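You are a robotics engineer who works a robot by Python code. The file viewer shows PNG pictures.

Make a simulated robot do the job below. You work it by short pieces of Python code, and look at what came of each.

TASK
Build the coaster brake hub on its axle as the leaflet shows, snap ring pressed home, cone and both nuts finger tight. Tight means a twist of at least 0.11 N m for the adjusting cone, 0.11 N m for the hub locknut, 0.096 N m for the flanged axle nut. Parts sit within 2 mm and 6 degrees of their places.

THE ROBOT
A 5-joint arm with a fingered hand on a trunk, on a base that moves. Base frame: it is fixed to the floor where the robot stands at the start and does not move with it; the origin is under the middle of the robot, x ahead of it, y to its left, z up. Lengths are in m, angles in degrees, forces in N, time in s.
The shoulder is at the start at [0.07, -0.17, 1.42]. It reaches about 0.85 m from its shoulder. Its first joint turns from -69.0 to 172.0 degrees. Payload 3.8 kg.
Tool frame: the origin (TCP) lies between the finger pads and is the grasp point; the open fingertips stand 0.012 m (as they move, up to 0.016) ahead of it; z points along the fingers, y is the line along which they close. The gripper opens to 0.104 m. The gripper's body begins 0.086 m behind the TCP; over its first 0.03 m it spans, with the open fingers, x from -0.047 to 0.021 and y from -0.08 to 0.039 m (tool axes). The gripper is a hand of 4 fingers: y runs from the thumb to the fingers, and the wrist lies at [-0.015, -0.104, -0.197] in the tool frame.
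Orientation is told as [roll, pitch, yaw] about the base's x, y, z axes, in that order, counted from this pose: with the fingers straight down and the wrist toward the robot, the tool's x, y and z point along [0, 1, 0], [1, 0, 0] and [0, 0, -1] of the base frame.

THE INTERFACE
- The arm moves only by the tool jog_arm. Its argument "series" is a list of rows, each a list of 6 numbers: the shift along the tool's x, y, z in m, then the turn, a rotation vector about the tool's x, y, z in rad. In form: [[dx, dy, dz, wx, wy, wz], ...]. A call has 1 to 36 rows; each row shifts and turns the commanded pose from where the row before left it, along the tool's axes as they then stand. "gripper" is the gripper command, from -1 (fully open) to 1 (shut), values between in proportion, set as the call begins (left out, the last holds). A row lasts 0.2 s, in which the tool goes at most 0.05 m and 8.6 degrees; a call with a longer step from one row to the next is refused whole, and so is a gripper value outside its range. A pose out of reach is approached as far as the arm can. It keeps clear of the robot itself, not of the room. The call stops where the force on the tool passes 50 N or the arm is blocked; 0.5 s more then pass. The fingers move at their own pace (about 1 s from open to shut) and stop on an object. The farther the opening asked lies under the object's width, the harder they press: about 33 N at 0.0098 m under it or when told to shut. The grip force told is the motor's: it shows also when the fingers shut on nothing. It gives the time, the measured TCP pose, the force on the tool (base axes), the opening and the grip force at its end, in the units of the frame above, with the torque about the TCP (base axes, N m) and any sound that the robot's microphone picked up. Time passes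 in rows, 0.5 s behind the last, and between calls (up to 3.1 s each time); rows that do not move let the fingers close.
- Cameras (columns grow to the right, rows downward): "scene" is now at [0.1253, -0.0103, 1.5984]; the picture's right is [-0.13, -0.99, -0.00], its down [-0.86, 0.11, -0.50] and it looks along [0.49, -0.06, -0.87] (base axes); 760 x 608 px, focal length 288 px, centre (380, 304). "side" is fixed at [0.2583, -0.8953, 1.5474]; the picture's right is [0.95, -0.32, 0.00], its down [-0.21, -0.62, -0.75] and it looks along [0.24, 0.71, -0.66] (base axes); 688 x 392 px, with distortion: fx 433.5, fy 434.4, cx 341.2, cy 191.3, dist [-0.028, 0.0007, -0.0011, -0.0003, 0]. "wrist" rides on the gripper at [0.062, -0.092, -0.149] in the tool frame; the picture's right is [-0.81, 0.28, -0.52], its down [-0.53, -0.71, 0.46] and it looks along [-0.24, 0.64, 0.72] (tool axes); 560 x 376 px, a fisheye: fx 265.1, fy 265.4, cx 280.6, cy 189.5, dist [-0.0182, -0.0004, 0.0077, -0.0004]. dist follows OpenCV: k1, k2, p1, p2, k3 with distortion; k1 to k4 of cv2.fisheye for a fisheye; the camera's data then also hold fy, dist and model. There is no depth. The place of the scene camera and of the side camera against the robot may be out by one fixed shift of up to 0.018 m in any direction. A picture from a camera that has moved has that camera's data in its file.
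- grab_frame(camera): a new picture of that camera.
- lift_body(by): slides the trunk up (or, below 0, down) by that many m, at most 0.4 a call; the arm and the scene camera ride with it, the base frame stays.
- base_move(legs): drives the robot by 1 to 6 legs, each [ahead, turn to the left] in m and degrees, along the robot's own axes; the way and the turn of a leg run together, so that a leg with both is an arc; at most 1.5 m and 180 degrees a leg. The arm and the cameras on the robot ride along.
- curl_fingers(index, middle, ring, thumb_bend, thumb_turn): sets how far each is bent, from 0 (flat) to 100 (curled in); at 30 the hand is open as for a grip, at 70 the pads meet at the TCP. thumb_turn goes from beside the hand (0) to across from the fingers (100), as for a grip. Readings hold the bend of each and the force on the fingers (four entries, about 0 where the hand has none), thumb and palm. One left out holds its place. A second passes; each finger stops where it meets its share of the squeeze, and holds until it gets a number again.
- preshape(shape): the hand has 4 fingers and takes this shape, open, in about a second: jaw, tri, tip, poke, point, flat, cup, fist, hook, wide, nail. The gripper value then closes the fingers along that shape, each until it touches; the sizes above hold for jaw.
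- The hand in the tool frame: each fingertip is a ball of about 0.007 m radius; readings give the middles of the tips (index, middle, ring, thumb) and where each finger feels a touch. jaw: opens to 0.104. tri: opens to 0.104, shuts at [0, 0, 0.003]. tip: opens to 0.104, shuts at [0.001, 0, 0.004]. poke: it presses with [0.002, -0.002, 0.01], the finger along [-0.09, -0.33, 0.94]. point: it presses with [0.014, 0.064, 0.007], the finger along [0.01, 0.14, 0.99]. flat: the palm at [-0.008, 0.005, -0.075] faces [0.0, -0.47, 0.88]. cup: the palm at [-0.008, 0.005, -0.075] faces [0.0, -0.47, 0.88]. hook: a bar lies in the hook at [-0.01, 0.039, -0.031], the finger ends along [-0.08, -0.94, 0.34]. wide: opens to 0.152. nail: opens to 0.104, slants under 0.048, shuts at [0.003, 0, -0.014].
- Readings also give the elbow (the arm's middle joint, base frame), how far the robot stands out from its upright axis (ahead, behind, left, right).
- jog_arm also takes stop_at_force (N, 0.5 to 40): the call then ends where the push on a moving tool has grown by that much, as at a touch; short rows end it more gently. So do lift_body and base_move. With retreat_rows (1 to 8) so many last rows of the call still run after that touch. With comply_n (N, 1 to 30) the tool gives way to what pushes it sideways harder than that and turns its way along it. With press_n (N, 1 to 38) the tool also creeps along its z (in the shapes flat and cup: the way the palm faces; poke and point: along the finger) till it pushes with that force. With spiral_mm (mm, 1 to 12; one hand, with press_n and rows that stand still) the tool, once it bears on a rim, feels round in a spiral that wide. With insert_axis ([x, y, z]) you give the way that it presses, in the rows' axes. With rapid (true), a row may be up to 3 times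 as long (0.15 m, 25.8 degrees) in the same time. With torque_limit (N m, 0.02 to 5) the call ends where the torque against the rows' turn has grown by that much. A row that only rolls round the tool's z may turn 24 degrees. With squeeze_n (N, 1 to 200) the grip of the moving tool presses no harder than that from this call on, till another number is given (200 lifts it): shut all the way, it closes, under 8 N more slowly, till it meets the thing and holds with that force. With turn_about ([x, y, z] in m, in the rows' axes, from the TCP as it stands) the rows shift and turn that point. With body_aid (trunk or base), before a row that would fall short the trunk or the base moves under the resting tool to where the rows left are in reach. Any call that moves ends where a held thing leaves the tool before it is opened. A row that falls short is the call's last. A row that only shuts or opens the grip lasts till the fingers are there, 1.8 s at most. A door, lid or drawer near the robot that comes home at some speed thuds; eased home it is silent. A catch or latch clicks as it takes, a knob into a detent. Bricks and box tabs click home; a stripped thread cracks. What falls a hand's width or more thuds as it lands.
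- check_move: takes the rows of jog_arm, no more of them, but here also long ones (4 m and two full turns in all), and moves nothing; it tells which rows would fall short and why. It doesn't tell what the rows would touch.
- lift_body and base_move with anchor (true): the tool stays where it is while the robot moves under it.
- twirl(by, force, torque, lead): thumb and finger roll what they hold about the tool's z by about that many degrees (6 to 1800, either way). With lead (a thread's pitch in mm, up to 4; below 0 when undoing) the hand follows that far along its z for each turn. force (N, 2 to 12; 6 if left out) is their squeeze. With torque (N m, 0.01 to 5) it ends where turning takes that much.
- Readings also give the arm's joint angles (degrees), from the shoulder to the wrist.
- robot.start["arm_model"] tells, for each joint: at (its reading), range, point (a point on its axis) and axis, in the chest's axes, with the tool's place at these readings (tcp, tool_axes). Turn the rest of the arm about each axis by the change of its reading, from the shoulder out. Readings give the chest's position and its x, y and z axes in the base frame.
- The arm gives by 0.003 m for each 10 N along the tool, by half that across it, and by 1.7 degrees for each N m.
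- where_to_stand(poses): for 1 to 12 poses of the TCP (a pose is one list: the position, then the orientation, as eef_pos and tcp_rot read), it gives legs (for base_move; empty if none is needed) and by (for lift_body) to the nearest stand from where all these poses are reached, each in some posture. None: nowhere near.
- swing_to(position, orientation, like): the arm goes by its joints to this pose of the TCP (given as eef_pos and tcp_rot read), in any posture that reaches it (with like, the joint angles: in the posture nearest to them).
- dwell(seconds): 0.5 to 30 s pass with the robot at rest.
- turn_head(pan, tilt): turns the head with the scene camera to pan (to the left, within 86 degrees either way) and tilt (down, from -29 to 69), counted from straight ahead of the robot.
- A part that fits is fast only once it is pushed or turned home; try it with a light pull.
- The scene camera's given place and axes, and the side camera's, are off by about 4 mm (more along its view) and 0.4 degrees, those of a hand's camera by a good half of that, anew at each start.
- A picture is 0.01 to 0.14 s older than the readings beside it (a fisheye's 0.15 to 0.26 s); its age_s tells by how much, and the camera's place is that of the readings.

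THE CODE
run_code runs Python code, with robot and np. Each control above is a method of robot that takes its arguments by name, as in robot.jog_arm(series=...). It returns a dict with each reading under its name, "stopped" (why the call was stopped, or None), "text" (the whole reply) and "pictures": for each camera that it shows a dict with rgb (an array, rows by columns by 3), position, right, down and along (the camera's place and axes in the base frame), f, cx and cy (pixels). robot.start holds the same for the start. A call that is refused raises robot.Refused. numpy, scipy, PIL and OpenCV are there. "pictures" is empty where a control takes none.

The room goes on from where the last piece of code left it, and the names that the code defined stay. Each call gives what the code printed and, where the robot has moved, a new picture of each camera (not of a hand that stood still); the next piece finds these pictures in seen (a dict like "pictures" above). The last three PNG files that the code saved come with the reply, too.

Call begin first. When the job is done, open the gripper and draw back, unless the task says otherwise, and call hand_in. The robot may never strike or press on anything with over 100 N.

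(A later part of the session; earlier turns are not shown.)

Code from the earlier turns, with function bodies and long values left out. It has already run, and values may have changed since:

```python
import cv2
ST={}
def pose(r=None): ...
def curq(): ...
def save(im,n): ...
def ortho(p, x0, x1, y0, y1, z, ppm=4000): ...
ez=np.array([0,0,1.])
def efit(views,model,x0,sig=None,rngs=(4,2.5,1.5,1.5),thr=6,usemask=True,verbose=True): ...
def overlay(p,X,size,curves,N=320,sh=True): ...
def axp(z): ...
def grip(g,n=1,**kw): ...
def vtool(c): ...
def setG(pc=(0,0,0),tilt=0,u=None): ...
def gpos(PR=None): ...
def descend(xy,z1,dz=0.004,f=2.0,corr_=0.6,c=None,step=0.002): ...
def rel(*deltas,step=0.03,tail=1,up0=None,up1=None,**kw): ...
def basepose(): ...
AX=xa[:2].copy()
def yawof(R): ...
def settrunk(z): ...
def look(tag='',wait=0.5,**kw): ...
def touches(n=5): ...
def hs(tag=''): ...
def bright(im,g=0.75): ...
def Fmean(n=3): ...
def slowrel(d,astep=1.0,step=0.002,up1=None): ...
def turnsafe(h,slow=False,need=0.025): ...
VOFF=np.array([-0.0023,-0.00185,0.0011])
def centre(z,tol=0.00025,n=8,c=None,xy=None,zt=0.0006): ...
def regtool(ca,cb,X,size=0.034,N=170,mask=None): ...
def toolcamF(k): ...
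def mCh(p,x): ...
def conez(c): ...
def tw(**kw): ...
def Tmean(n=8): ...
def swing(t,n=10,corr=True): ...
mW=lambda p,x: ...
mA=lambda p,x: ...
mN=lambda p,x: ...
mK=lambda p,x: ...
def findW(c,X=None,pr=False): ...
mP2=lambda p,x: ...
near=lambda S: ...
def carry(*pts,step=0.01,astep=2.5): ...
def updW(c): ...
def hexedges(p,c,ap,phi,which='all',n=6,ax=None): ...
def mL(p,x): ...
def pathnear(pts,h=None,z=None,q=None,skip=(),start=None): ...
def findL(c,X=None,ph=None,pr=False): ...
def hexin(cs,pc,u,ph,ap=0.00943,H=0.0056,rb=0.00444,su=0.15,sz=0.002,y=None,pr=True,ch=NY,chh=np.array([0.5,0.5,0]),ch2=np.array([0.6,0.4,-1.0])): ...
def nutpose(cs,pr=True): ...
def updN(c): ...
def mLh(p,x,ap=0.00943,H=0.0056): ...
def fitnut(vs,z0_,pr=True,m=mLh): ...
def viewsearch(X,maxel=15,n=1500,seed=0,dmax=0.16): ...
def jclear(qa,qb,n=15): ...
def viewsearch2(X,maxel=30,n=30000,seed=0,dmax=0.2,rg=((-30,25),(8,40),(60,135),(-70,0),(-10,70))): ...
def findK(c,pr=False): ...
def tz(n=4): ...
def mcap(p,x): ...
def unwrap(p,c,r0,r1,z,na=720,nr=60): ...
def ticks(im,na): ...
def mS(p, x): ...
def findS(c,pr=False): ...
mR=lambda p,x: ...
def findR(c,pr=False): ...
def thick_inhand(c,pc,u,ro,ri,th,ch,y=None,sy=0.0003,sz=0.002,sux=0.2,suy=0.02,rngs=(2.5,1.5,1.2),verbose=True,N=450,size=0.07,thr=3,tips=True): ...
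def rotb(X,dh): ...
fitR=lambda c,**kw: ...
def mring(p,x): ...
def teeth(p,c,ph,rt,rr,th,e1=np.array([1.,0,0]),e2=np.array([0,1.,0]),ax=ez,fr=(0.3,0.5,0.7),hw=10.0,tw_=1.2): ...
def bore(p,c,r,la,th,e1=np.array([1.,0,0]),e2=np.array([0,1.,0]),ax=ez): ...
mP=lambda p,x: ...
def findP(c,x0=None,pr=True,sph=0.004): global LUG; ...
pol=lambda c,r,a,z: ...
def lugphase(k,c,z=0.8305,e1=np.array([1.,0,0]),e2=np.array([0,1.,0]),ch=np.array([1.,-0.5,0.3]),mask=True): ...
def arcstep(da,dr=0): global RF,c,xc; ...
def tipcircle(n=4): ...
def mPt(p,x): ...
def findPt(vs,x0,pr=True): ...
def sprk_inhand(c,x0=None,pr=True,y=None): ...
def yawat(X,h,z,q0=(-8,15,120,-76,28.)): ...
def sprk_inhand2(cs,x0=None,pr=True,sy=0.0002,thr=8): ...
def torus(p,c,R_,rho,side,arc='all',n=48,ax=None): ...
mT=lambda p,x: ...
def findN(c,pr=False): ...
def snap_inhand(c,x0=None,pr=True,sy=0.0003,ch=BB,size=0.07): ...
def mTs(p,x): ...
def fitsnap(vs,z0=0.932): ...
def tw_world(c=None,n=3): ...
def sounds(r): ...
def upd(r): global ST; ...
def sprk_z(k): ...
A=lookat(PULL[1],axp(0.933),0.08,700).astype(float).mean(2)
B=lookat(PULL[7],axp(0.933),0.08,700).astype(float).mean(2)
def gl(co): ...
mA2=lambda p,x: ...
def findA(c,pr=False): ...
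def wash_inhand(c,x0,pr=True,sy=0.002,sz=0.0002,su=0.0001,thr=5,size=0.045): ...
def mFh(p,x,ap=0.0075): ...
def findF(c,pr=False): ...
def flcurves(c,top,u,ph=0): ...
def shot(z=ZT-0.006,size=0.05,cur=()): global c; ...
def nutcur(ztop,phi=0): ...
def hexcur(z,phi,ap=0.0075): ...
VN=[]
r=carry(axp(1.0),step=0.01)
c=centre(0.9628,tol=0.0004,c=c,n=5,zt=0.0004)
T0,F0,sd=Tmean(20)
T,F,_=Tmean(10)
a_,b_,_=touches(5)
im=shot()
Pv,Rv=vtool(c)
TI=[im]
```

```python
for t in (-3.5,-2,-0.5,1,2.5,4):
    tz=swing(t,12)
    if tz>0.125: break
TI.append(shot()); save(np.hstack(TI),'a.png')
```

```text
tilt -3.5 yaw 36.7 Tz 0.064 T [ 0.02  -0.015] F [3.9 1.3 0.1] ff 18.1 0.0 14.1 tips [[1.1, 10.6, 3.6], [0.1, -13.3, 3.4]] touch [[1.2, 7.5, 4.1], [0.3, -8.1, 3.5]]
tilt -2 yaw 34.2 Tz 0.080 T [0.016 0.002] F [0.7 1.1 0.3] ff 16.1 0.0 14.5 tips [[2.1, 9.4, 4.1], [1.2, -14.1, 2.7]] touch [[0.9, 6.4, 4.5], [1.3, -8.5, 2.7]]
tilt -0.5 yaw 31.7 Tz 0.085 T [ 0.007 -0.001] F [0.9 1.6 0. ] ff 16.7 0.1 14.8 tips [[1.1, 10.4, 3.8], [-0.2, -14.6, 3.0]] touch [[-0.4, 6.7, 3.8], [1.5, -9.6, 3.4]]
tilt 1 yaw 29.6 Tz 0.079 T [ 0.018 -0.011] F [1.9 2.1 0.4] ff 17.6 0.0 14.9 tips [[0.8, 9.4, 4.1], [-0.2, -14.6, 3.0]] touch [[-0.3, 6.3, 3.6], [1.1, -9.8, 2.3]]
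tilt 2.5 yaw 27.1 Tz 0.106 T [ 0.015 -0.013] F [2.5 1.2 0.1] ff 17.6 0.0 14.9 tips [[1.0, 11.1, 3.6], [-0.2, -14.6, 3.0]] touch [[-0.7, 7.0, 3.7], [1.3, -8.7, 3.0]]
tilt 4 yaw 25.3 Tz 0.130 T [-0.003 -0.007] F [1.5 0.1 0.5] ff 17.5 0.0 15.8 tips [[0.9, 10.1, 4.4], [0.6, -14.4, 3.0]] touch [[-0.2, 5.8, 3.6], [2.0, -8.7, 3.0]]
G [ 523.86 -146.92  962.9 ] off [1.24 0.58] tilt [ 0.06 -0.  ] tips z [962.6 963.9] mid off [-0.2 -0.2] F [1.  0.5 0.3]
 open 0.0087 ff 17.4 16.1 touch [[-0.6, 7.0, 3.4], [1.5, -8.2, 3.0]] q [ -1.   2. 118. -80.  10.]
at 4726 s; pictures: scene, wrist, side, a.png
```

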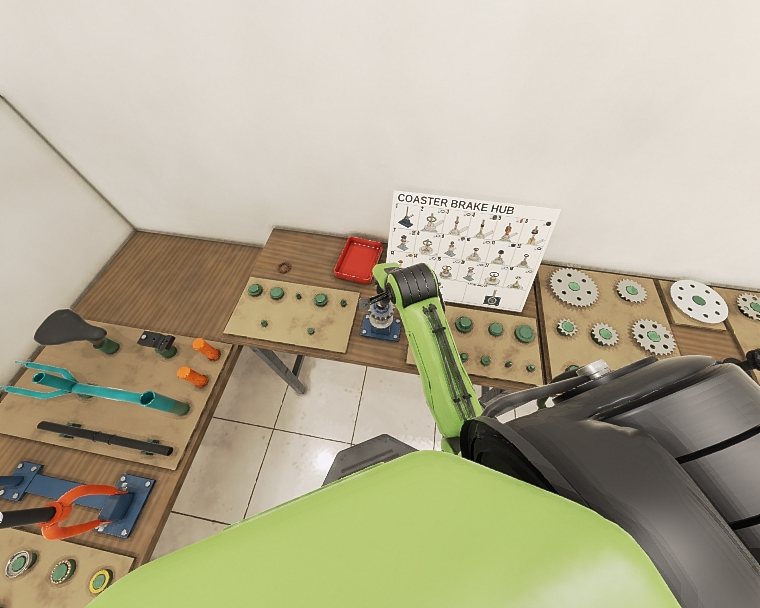

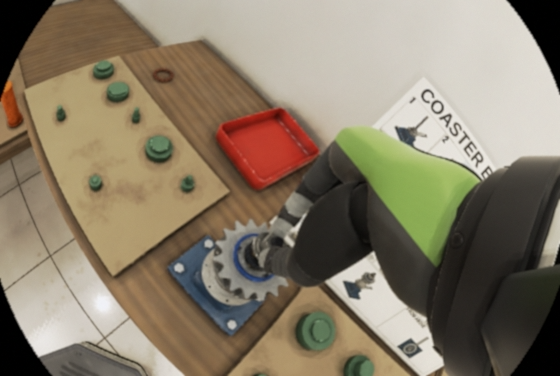

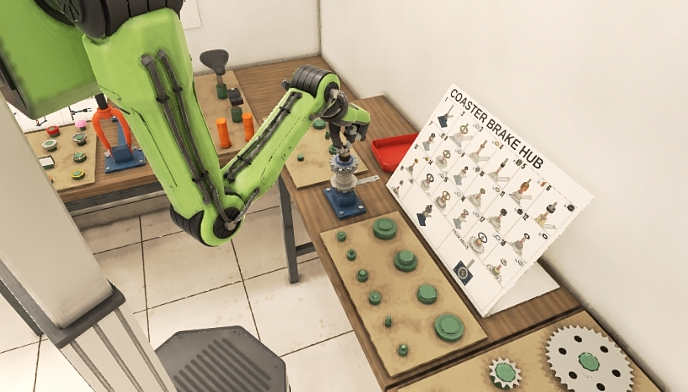

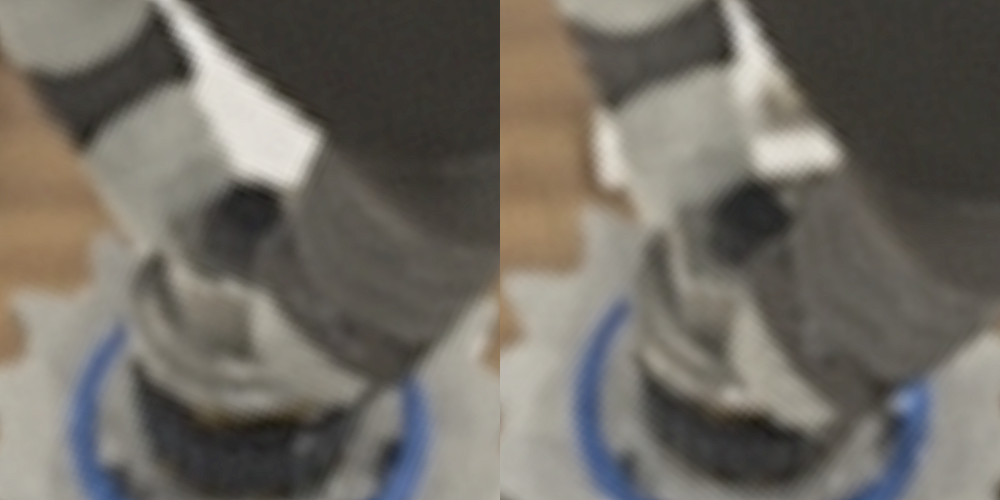

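```python
tz=swing(5.2,24)
if tz<0.138: tz=swing(6.4,24)
a_,b_,_=touches(6); im=shot(); Pv,Rv=vtool(c)
for t in (a_,b_):
    X=Pv+Rv@(t/1000+VOFF); print('touch world z',round(X[2]*1000,1),'r',round(np.hypot(*(X[:2]-AX))*1000,1),'az',round(np.degrees(np.arctan2(*(X[:2]-AX)[::-1])),1))
TI.append(im); save(np.hstack(TI),'a.png')
```

```text
tilt 5.2 yaw 22.8 Tz 0.068 T [ 0.014 -0.008] F [2.3 3.3 1.4] ff 18.7 0.0 0.0 tips [[0.8, 4.3, 4.2], [8.6, 2.9, -1.2]] touch [[2.4, 1.7, 3.3], None]
tilt 6.4 yaw 22.0 Tz -0.004 T [ 0.033 -0.017] F [6.3 8.3 2.4] ff 18.8 0.0 0.0 tips [[1.8, 5.2, 4.0], [8.6, 2.9, -1.2]] touch [[1.3, 1.4, 3.7], None]
G [ 527.09 -141.54  964.76] off [4.47 5.97] tilt [0.09 0.05] tips z [965.  970.9] mid off [ 6.6 11.8] F [5.9 8.4 2.2]
 open 0.0 ff 18.9 0.1 touch [[1.9, 2.4, 4.0], None] q [ -0.   2. 118. -80.  14.]
touch world z 965.4 r 10.2 az 56.9
Traceback (most recent call last):
  File "code532", line 6, in <module>
    X=Pv+Rv@(t/1000+VOFF); print('touch world z',round(X[2]*1000,1),'r',round(np.hypot(*(X[:2]-AX))*1000,1),'az',round(np.degrees(np.arctan2(*(X[:2]-AX)[::-1])),1))
             ~^~~~~
TypeError: unsupported operand type(s) for /: 'NoneType' and 'int'
at 4762 s; pictures: scene, wrist, side
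```

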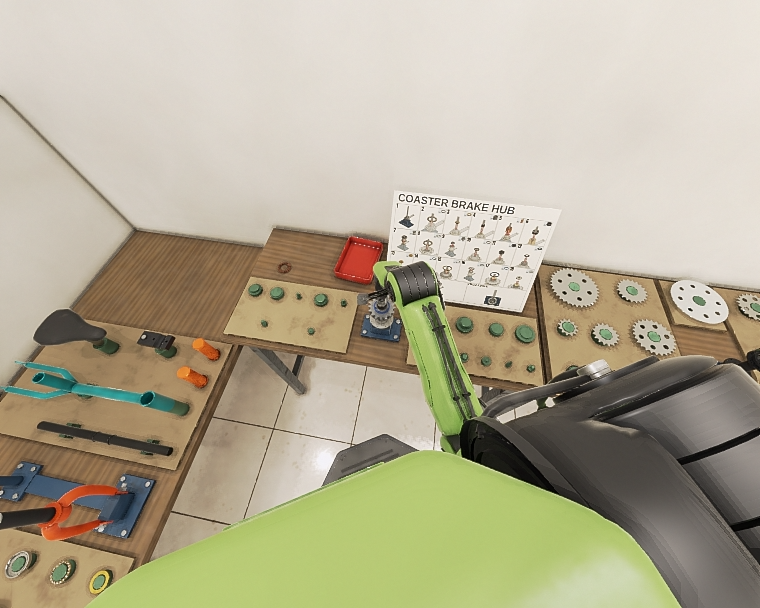

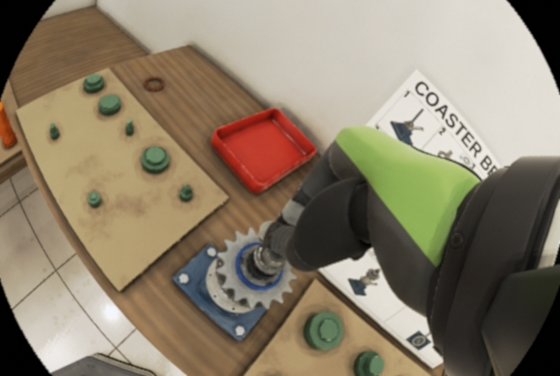

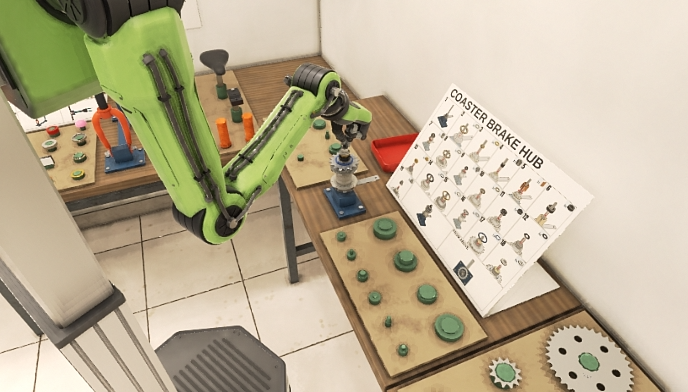

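```python
TI.append(im)
for i in range(4):
    F=Fmean(2)-F0; print(np.round(F,1),ST['finger forces'])
    if np.linalg.norm(F)<1.5: break
    d=F/np.linalg.norm(F)*0.002; d[2]=max(d[2],0.0003)
    rel(d,step=0.001)
hs(); TI.append(shot())
save(np.hstack(TI[-3:]),'a.png')
```

```text
[6.2 8.3 2.3] [18.7, 0.0, 0.1, 0.1, 0.1, 0.0]
[5.1 6.3 2.3] [17.9, 0.0, 0.0, 0.0, 0.1, 0.1]
[3.9 2.8 1.2] [0.1, 0.1, 0.0, 0.0, 0.0, 0.1]
   EXTRA 4767.3 {'stopped in row 3': 'the held thing left the tool; the commanded pose is now the measured one'}
STOPPED stopped in row 3: the held thing left the tool; the commanded pose is now the measured one None
time:4767.3 | stopped:stopped in row 3: the held thing left the tool; the commanded pose is now the measured one | eef_pos:[0.532, -0.1393, 0.969] | tcp_rot:[6.3, 0.2, 22.2] | ft_force:[2.5, 1.0, -0.6] | ft_torque:[-0.05, -0.02, 0.01] | opening:0.0 | grip_force:15.8
Traceback (most recent call last):
  File "code533", line 7, in <module>
    rel(d,step=0.001)
    ~~~^^^^^^^^^^^^^^
  File "code40", line 5, in rel
    return run(grows(deltas,step,up0,up1)+[[0]*6]*tail,**kw)
  File "code29", line 32, in run
    if not soft: brief(r); raise Halt()
                           ^^^^^^^^^^^^
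Halt
at 4767 s; pictures: scene, wrist, side
```

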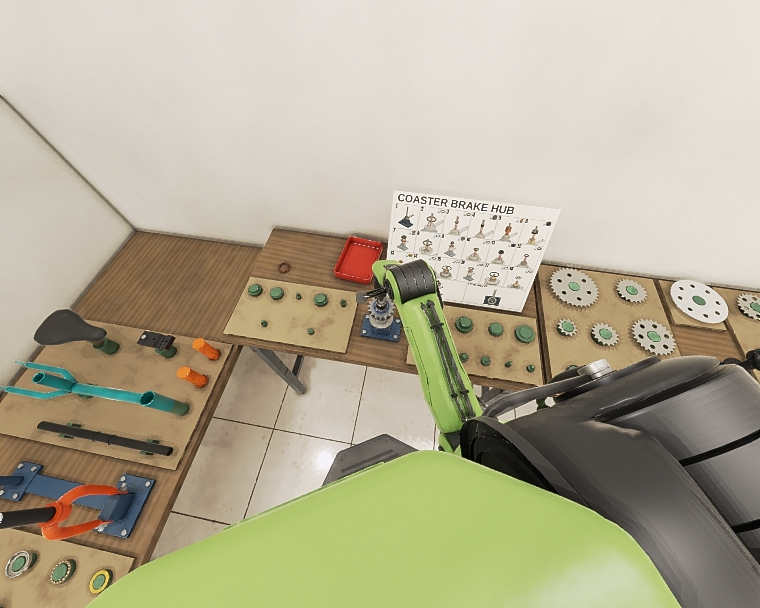

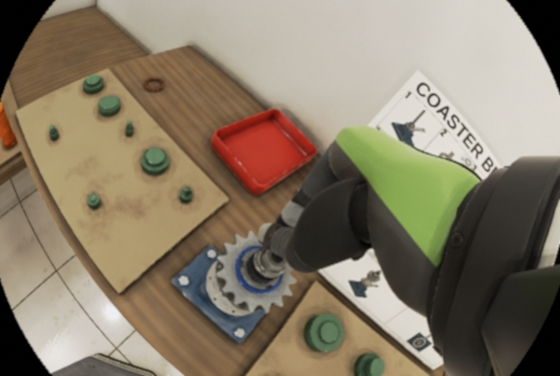

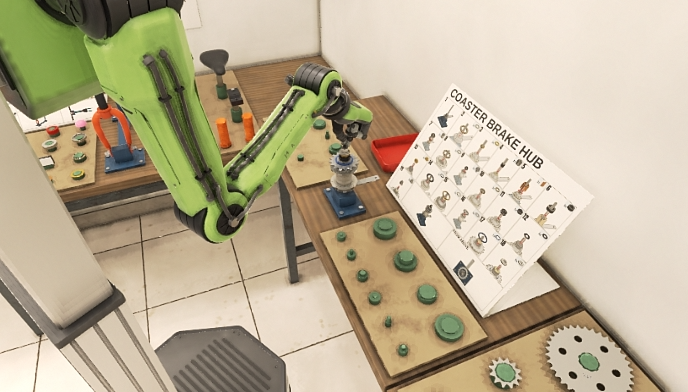

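```python
for i in range(3):
    F=Fmean(3)-F0; print(np.round(F,1),ST['finger forces'])
    if np.linalg.norm(F)<1.0: break
    d=F/np.linalg.norm(F)*0.002; d[2]=max(d[2],0.0005)
    rel(d,step=0.001,soft=True)
r=rel((0.002,0.002,0.008),step=0.002,soft=True,stop_at_force=3); print(r['stopped'],ST['ft_force'])
r=rel((0,0,0.022),step=0.004,soft=True,stop_at_force=3); print(r['stopped'],ST['ft_force'],gpos()[0])
if not r['stopped']:
    grip(0.4,5,squeeze_n=8); hs()
save(shot(),'a.png')
```

```text
[2.4 1.  0.4] [0.0, 0.0, 0.0, 0.0, 0.1, 0.0]
[0.7 0.5 0. ] [0.0, 0.0, 0.0, 0.0, 0.0, 0.0]
None [1.2, 0.0, 0.8]
None [0.1, -0.3, -0.4] [ 0.5338 -0.138   0.9948]
 open 0.0312 ff 0.0 0.0 touch [None, None] q [  3.   2. 120. -87.  13.]
G [ 532.11 -137.21  995.24] off [ 9.49 10.3 ] tilt [0.21 0.15] tips z [995.3 995.9] mid off [9.7 9.8] F [-0.2  0.1 -0. ]
 open 0.0312 ff 0.0 0.1 touch [None, None] q [  3.   2. 120. -87.  13.]
at 4779 s; pictures: scene, wrist, side, a.png
```

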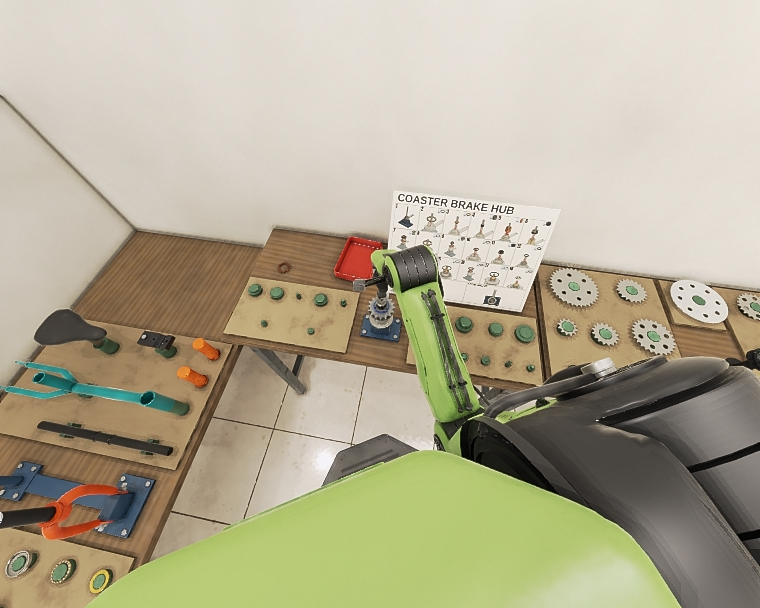

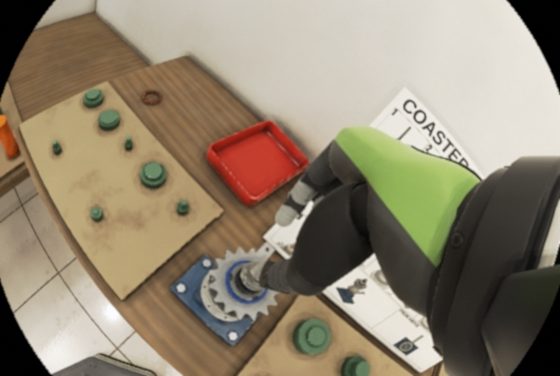

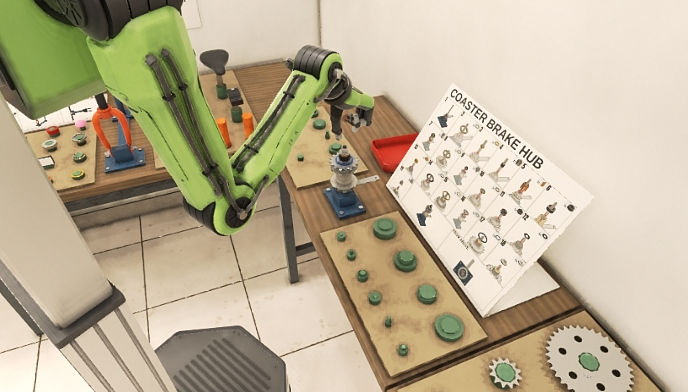

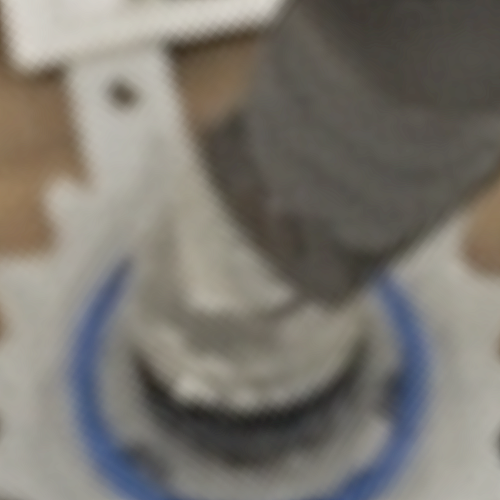

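```python
setG((-0.002,-0.002,0.0052),0); slowrel((0,0,0.005),astep=1.5,up1=ez)
pathnear([(0.51,-0.21,1.0),(0.51,-0.225,0.945),(0.535,-0.235,0.92)])
VN2=[]
for X in ((0.51,-0.21,1.0),(0.51,-0.225,0.945),(0.535,-0.235,0.92)):
    r=carry(X,step=0.012); VN2.append(look())
def topview(vs,z=0.9665):
    return [bright(ortho(k,AX[0]-0.016,AX[0]+0.016,AX[1]-0.016,AX[1]+0.016,z,12000)) for k in vs]
def fitF(vs,ph0):
    def m(p,x):
        c0=x[:3]; X,T,O=hexedges(p,c0,0.0075,x[3]*100,n=6); d=p['position']-c0; far=O@d<0.02
        return [((X[far],T[far],O[far]),np.array([0.1,0.7,0.5]))]
    return efit(vs,m,[AX[0],AX[1],0.9665,np.radians(ph0)/100],sig=[.0002,.0002,.001,.002],rngs=(2.5,1.5,1.2),thr=4,usemask=False)
x=fitF(VN[1:],45); print(np.degrees(x[3]*100))
x=fitF(VN2[1:],35); print(np.degrees(x[3]*100))
A=topview(VN);B=topview(VN2); n_=min(a.shape[0] for a in A+B)
save(np.vstack([np.hstack([a[:n_,:n_] for a in A]),np.hstack([a[:n_,:n_] for a in B])]),'a.png')
```

```text
[ 0.51 -0.21  1.  ] q [ -5.  10. 131. -90.  16.] yaw 21 cond 3.7 err 0.0 {}
[ 0.51  -0.225  0.945] q [-11.  11. 124. -77.  19.] yaw 20 cond 3.7 err 0.0 {}
[ 0.535 -0.235  0.92 ] q [ -9.  14. 117. -72.  23.] yaw 16 cond 3.5 err 0.0 {}
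 loc n=28+0 med=0.55 w=[ 0.   0.8 -1.3  2.2 -0.1  0.8] sdTCP=[0.22 0.22 0.24]
 loc n=57+9 med=0.43 w=[-2.   1.4  0.8  2.4  0.8  0.8] sdTCP=[0.11 0.12 0.18]
 loc n=86+19 med=0.39 w=[-0.6  0.   1.1  0.7  2.9  0.4] sdTCP=[0.08 0.07 0.13]
Traceback (most recent call last):
  File "code535", line 14, in <module>
    x=fitF(VN[1:],45); print(np.degrees(x[3]*100))
  File "code535", line 13, in fitF
    return efit(vs,m,[AX[0],AX[1],0.9665,np.radians(ph0)/100],sig=[.0002,.0002,.001,.002],rngs=(2.5,1.5,1.2),thr=4,usemask=False)
  File "code20", line 47, in efit
    r=least_squares(f,x,x_scale=sig,max_nfev=15); x=r.x
  File "code20", line 44, in f
    for (c,ch),(e_,n_,ok) in zip(model(p,y),m): out.append((np.sum((proj(p,c[0])-e_)*n_,1)*ok)/0.3)
                                                                    ~~~~~~~~~~~~^~~
ValueError: operands could not be broadcast together with shapes (24,2) (18,2)
at 4788 s; pictures: scene, wrist, side
```

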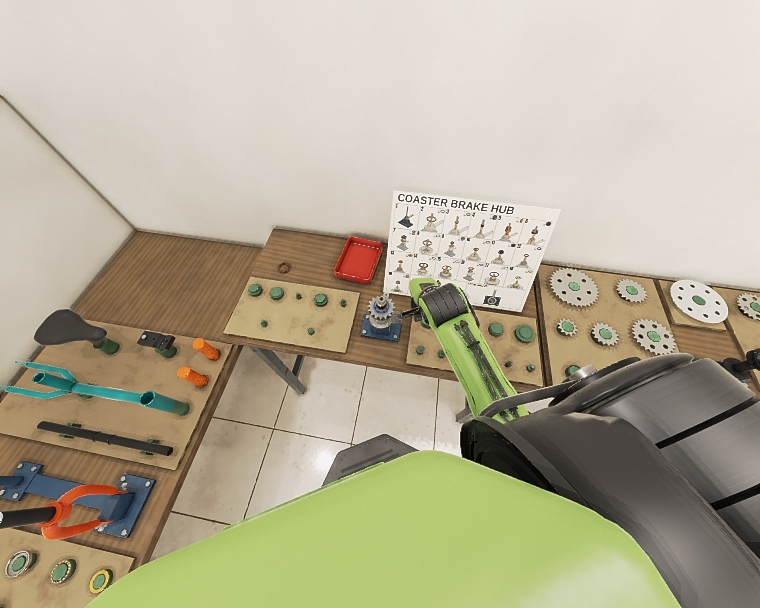

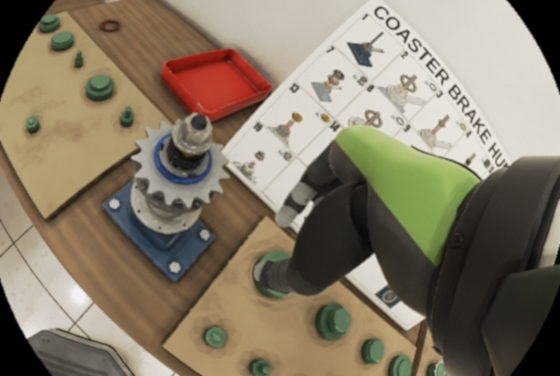

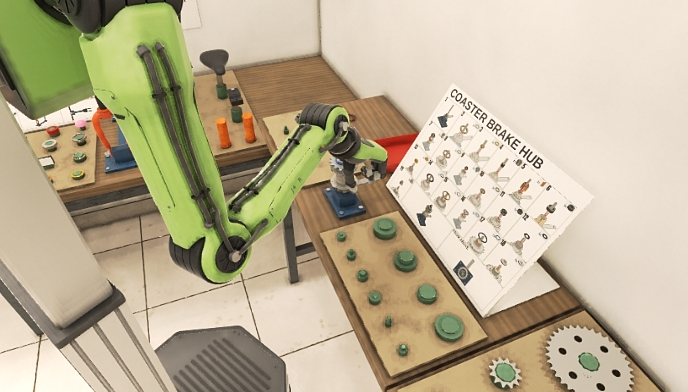

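```python
rows=[]
for vs in (VN,VN2):
    rows.append(np.hstack([bright(overlay(k,axp(0.960),0.036,[],500)) for k in vs]))
save(np.vstack(rows),'a.png')
A=topview(VN);B=topview(VN2); n_=min(a.shape[0] for a in A+B)
def draw(a,ph):
    a=np.ascontiguousarray(a[:n_,:n_]).copy()
    for X in hexcur(0.9665,ph):
        cv2.circle(a,(int((AX[1]+0.016-X[1])*12000),int((AX[0]+0.016-X[0])*12000)),2,(255,0,255),-1)
    return a
save(np.vstack([np.hstack([draw(a,45) for a in A]),np.hstack([draw(a,35) for a in B])]),'b.png')
```

```text
at 4788 s; pictures: a.png, b.png
```

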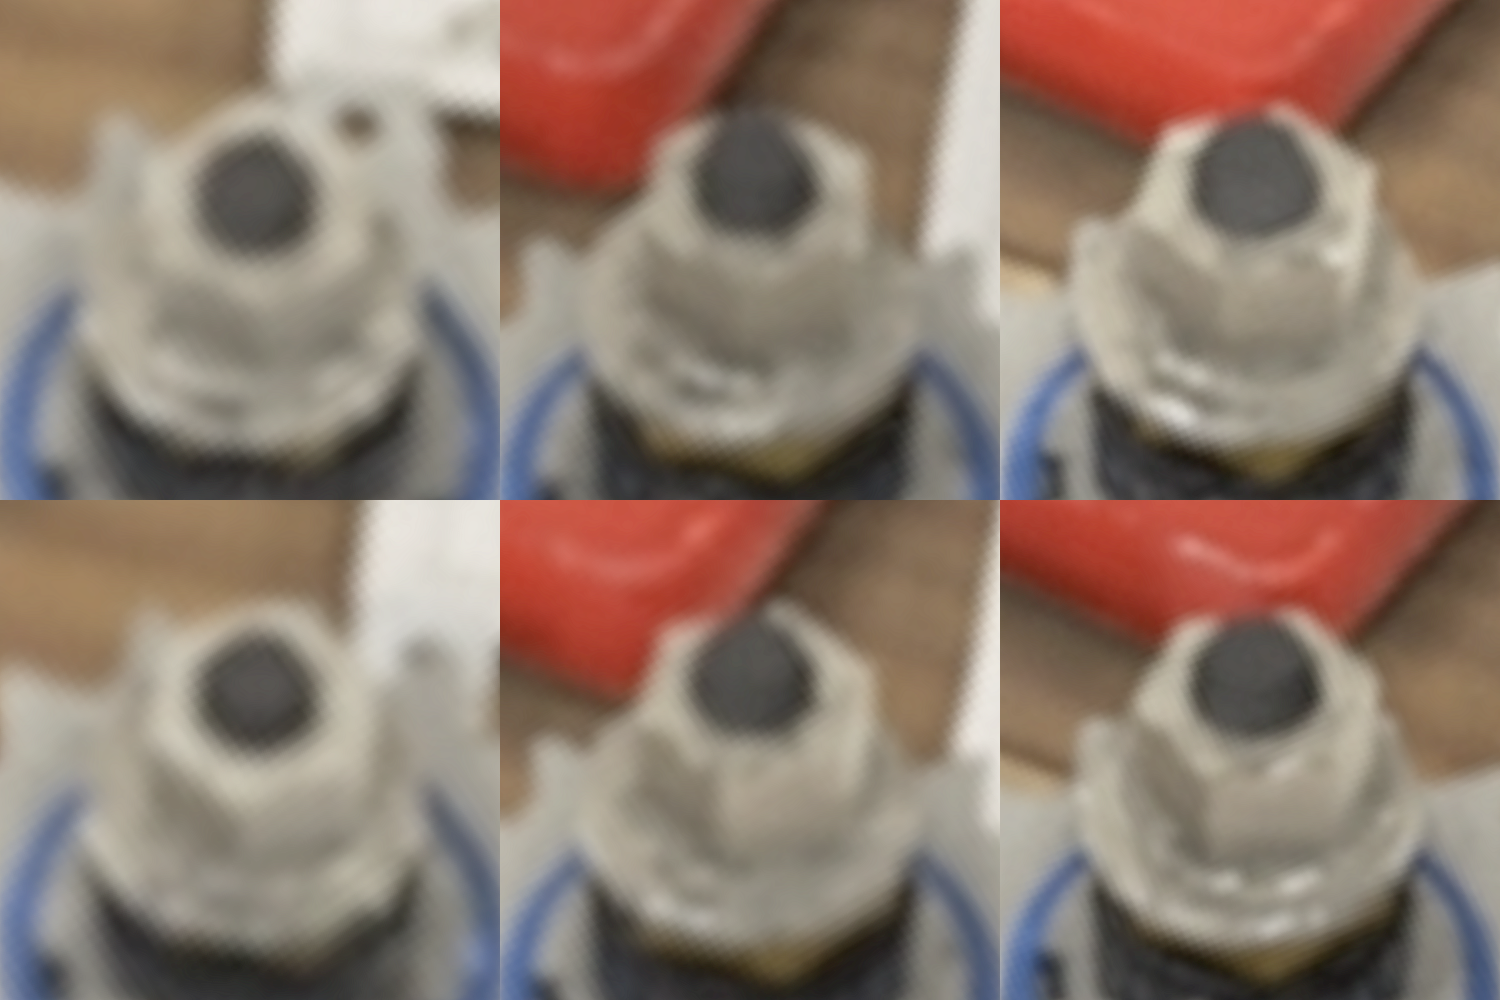

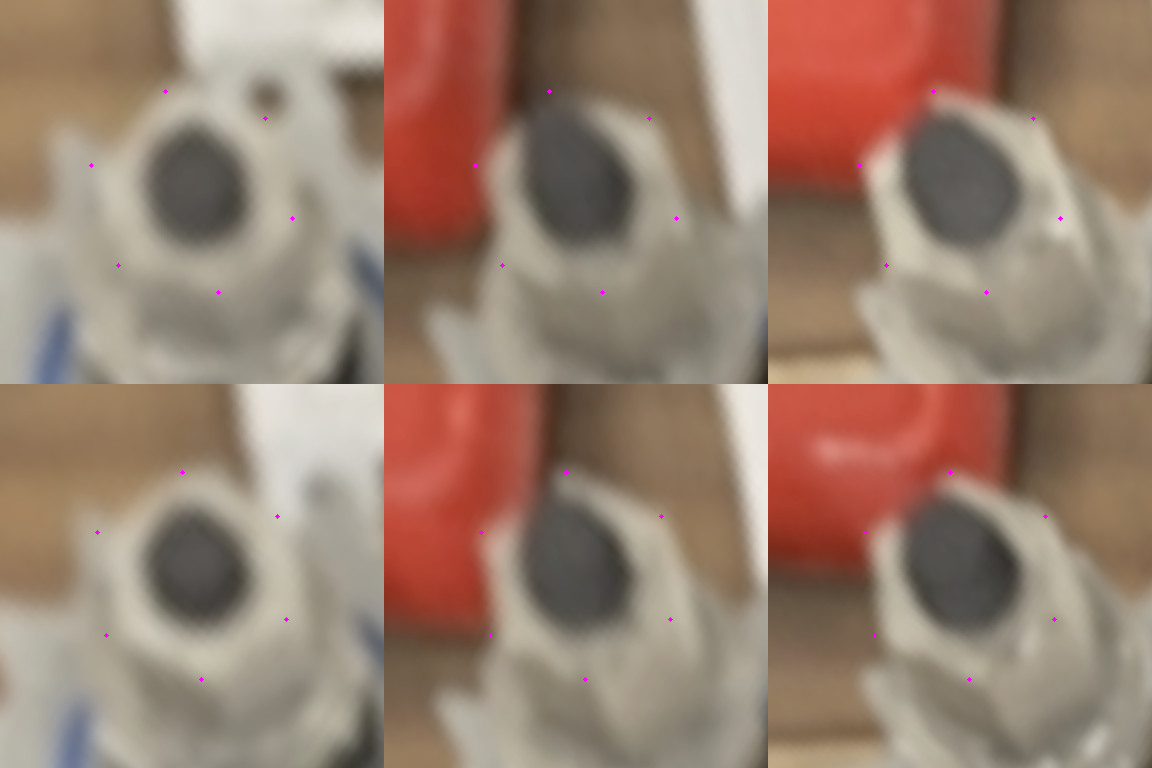

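```python
r=carry((0.51,-0.225,0.95),(0.51,-0.21,1.0),step=0.012)
setG((-0.002,-0.002,0.0052),-3); slowrel((0,0,0),astep=1.5,up1=ez)
r=carry(axp(0.998),step=0.01)
grip(0.45,3)
c=centre(0.987,tol=0.0005,n=3)
c=descend(AX,0.9645,dz=0.006,f=2.0,c=c)
c=centre(0.9617,tol=0.0004,c=c,n=6,zt=0.0004)
TI=[shot()]; print(yawof(pose()[1]))
T0,F0,sd=Tmean(20); print(T0,F0,sd)
save(TI[0],'a.png')
```

```text
centred in 3 err [ 0.63  0.44 -1.29] tilt [-0.13 -0.36] F [-0.5, 0.5, 0.6] ff 0.0 0.1
  z 982.3 xy err [-0.18 -0.2 ] F [0.1, 0.9, 0.4] ff [0.1, 0.0, 0.0, 0.0, 0.1, 0.0] open 0.0274
  z 976.2 xy err [-0.42 -0.33] F [0.2, -0.5, 0.7] ff [0.1, 0.1, 0.0, 0.0, 0.1, 0.0] open 0.0274
  z 969.5 xy err [-0.68 -0.37] F [-0.6, -0.5, -0.5] ff [0.1, 0.0, 0.0, 0.0, 0.0, 0.0] open 0.0274
  z 965.1 xy err [0.83 0.31] F [0.5, -0.5, 0.4] ff [0.0, 0.1, 0.1, 0.1, 0.0, 0.0] open 0.0274
  z 964.7 xy err [-0.64 -0.11] F [0.4, 0.0, 0.6] ff [0.0, 0.0, 0.0, 0.1, 0.1, 0.1] open 0.0274
  centred in 6 err [-0.3  -0.12 -0.16] tilt [-0.19 -0.34] F [-0.6, -0.8, -0.6] ff 0.0 0.0
G [ 522.83 -147.46  961.99] off [0.21 0.05] tilt [-0.21 -0.31] tips z [962.8 962.8] mid off [-0.4 -0.7] F [ 0.  -0.1 -0. ]
 open 0.0274 ff 0.0 0.0 touch [None, None] q [ -1.   1. 118. -80.  -4.]
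35.89999999999999
[ 0.0075 -0.006  -0.0055] [-0.025  -0.0195  0.034 ] [0.0247 0.0188 0.015 ]
at 4825 s; pictures: scene, wrist, side, a.png
```

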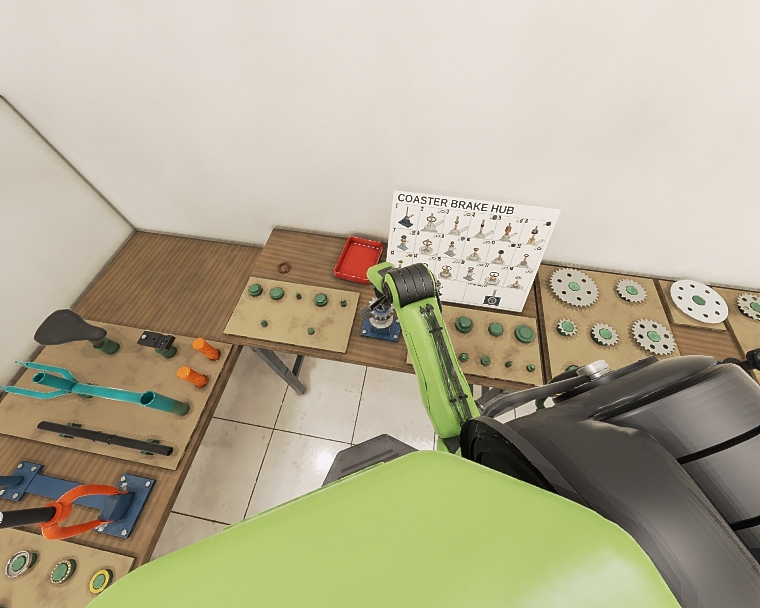

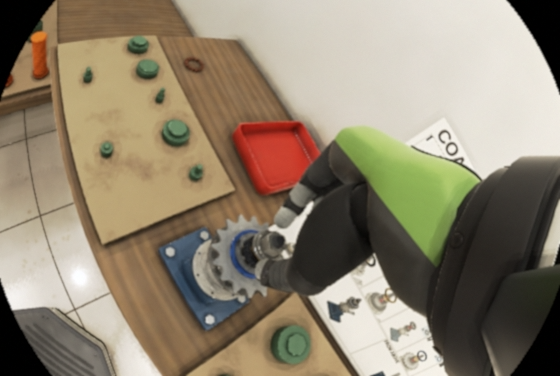

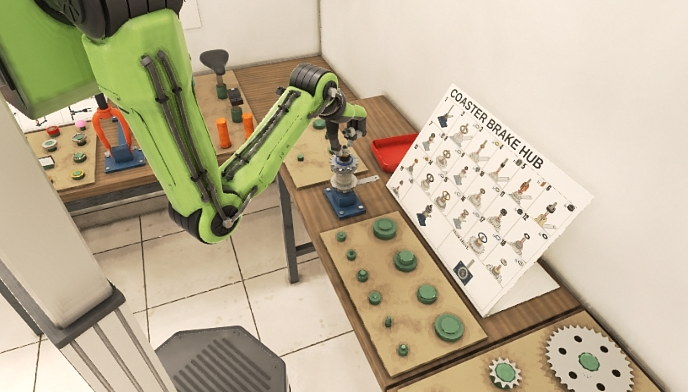

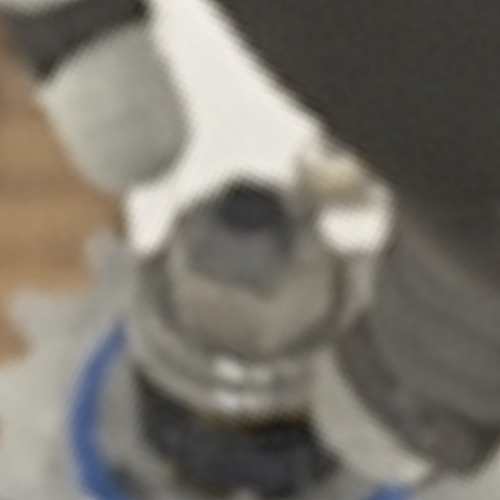

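```python
grip(1.0,8,squeeze_n=18); hs()
T,F,_=Tmean(6); print('T',np.round(T-T0,3),'F',np.round(F-F0,1))
a_,b_,_=touches(3); print(a_,b_)
TI.append(shot()); Pv,Rv=vtool(c)
for t in (a_,b_):
    X=Pv+Rv@(t/1000+VOFF); print('touch world z',round(X[2]*1000,1),'r',round(np.hypot(*(X[:2]-AX))*1000,1),'az',round(np.degrees(np.arctan2(*(X[:2]-AX)[::-1])),1))
LOG=[]
for t in (-1.5,0,1.2,2.4,3.4,4.4,5.4,6.4):
    tz=swing(t,7); LOG.append(tz)
    tp=np.array(ST['fingertips'])
    if tz>0.132 or ST['finger forces'][4]<10 or abs(tp[3,0]-tp[0,0])>0.004: break
if tz>0.132:
    T,F,_=Tmean(6); print('again T',np.round(T-T0,3),'F',np.round(F-F0,1)); hs()
if ST['finger forces'][4]>10:
    grip(0.42,4); hs()
TI.append(shot()); save(np.hstack(TI),'a.png')
```

```text
open 0.009 ff 18.3 15.2 touch [[0.6, 7.2, 3.7], [-0.2, -8.4, 2.9]] q [ -1.   1. 118. -80.  -4.]
T [ 0.011 -0.019  0.01 ] F [2.5 1.1 0.2]
[1.2 6.9 4.1] [ 0.1 -8.2  2.7]
G [ 523.   -147.09  961.8 ] off [0.38 0.42] tilt [-0.24 -0.39] tips z [961.2 963.7] mid off [-0.5  0.1] F [ 1.6 -0.   0.5]
 open 0.0083 ff 18.3 16.2 touch [[0.7, 7.5, 5.8], [0.1, -8.1, 2.0]] q [ -1.   1. 118. -80.  -4.]
touch world z 961.8 r 7.7 az 43.7
touch world z 963.1 r 7.5 az -143.8
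tilt -1.5 yaw 33.5 Tz 0.061 T [ 0.037 -0.043] F [1.4 1.8 0.3] ff 18.9 0.0 15.8 tips [[1.1, 11.1, 4.7], [0.7, -13.0, 1.7]] touch [[1.0, 7.2, 5.1], [0.7, -7.5, 2.3]]
tilt 0 yaw 31.1 Tz 0.054 T [ 0.014 -0.037] F [3.  0.7 0.4] ff 19.3 0.0 15.8 tips [[1.1, 11.1, 4.7], [0.6, -13.0, 2.3]] touch [[1.9, 6.0, 4.2], [1.4, -8.1, 2.4]]
tilt 1.2 yaw 29.0 Tz 0.083 T [ 0.035 -0.054] F [3.  1.4 0.4] ff 20.2 0.0 16.5 tips [[1.1, 11.1, 4.7], [1.0, -12.9, 2.0]] touch [[0.5, 7.4, 5.2], [1.7, -8.1, 1.6]]
tilt 2.4 yaw 27.4 Tz 0.113 T [ 0.021 -0.048] F [1.  0.9 0.4] ff 19.2 0.1 17.1 tips [[1.1, 11.1, 4.7], [1.0, -12.9, 2.0]] touch [[0.6, 6.4, 3.9], [1.8, -8.0, 2.1]]
tilt 3.4 yaw 25.7 Tz 0.110 T [ 0.014 -0.02 ] F [1.9 1.  0.6] ff 19.3 0.1 16.6 tips [[1.1, 11.1, 4.7], [1.5, -14.0, 3.1]] touch [[0.8, 6.8, 4.2], [1.9, -9.8, 3.0]]
tilt 4.4 yaw 24.6 Tz 0.138 T [ 0.014 -0.048] F [3.4 0.1 0.6] ff 19.4 0.1 16.4 tips [[1.5, 11.6, 4.0], [0.4, -13.2, 2.4]] touch [[1.6, 7.6, 4.6], [2.4, -8.5, 3.3]]
again T [ 0.017 -0.051  0.142] F [ 3.  -0.5  0.6]
 open 0.0084 ff 19.5 16.4 touch [[1.3, 7.4, 5.1], [2.2, -8.1, 3.4]] q [ -1.   2. 118. -80.  10.]
 open 0.0318 ff 0.0 0.0 touch [None, None] q [ -1.   2. 118. -80.  11.]
G [ 522.61 -148.15  962.17] off [-0.01 -0.64] tilt [-0.02 -0.12] tips z [962.  962.8] mid off [ 0.8 -0.8] F [ 0.2  0.3 -0.2]
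 open 0.0318 ff 0.0 0.0 touch [None, None] q [ -1.   2. 118. -80.  11.]
at 4880 s; pictures: scene, wrist, side, a.png
```

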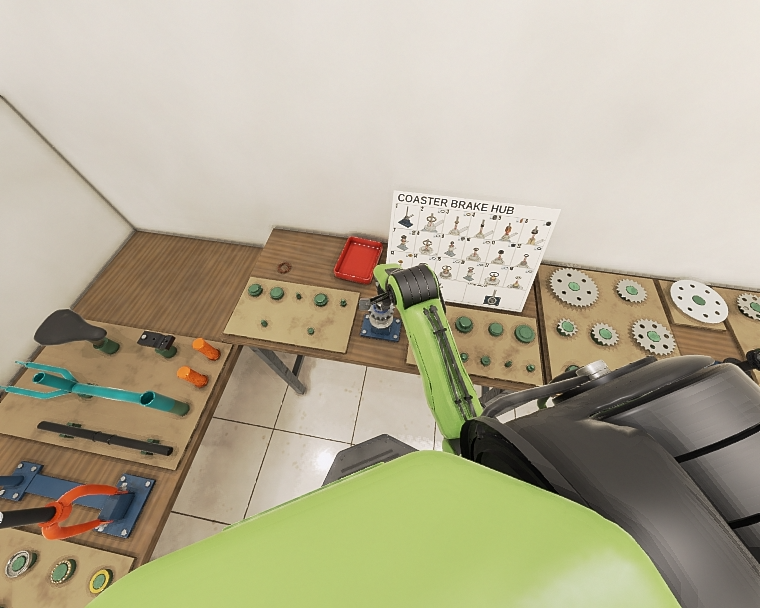

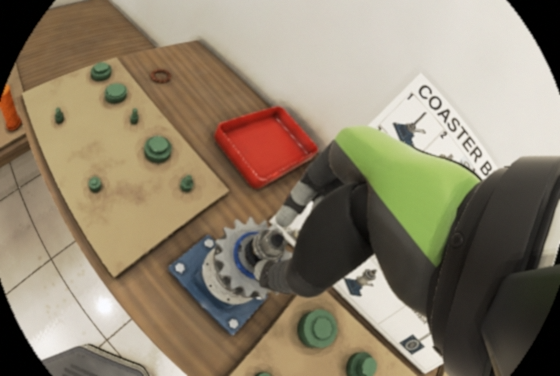

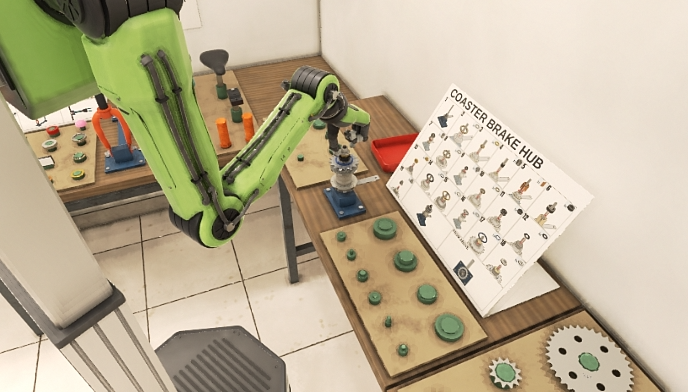

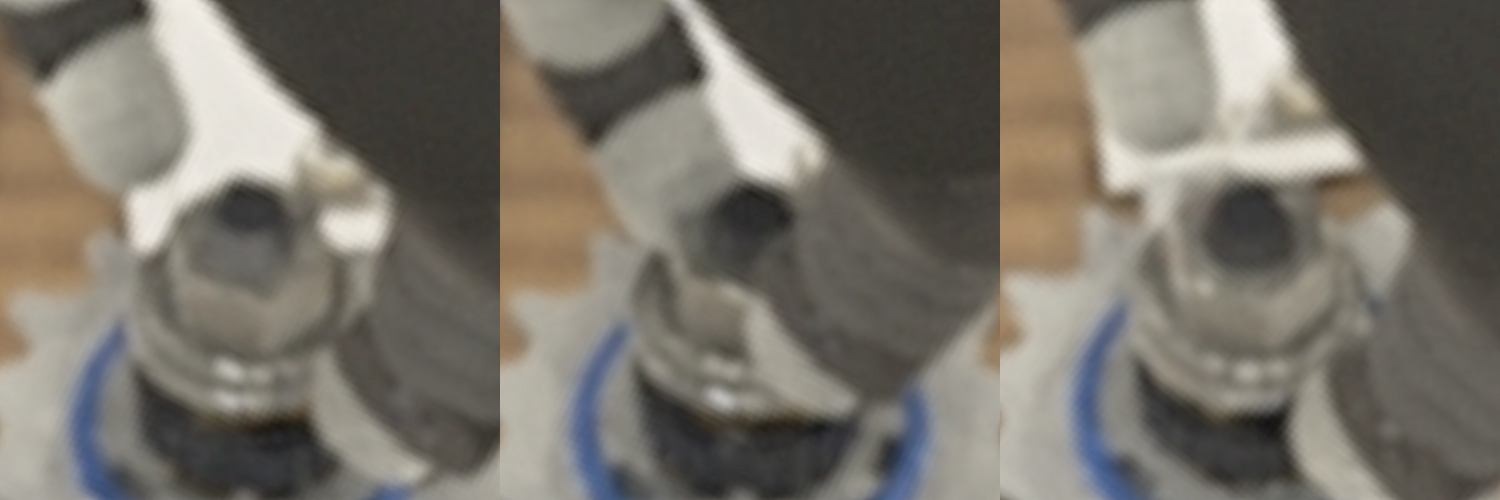

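```python
r=rel((0,0,0.012),step=0.003,stop_at_force=3); print(ST['ft_force'])
r=carry(axp(1.003),step=0.008)
setG((-0.002,-0.002,0.0052),0); slowrel((0,0,0),astep=1.5,up1=ez)
VN3=[]
for X in ((0.51,-0.21,1.0),(0.51,-0.225,0.945),(0.535,-0.235,0.92)):
    r=carry(X,step=0.012); VN3.append(look())
C_=topview(VN3); n_=min(a.shape[0] for a in B+C_)
save(np.vstack([np.hstack([draw(a,35) for a in B]),np.hstack([draw(a,35) for a in C_])]),'b.png')
save(np.hstack([bright(overlay(k,axp(0.935),0.09,[],520)) for k in VN3]),'a.png')
pathnear([(0.52,-0.28,0.92),(0.51,-0.345,0.89)])
```

```text
[0.5, 0.5, 0.9]
 loc n=26+0 med=0.44 w=[ 0.2  0.6 -0.9  2.2  0.1  3.5] sdTCP=[0.22 0.22 0.24]
 loc n=59+8 med=0.34 w=[-0.3  1.9  0.   1.2 -0.2  1.3] sdTCP=[0.11 0.12 0.18]
 loc n=88+19 med=0.41 w=[0.1 1.1 1.2 1.5 2.  1. ] sdTCP=[0.08 0.07 0.13]
[ 0.52 -0.28  0.92] q [-16.  20. 121. -71.  34.] yaw 11 cond 3.8 err 0.0 {}
[ 0.51  -0.345  0.89 ] q [-25.  30. 118. -62.  48.] yaw 5 cond 4.2 err 0.0 {}
at 4891 s; pictures: scene, wrist, side, b.png, a.png
```

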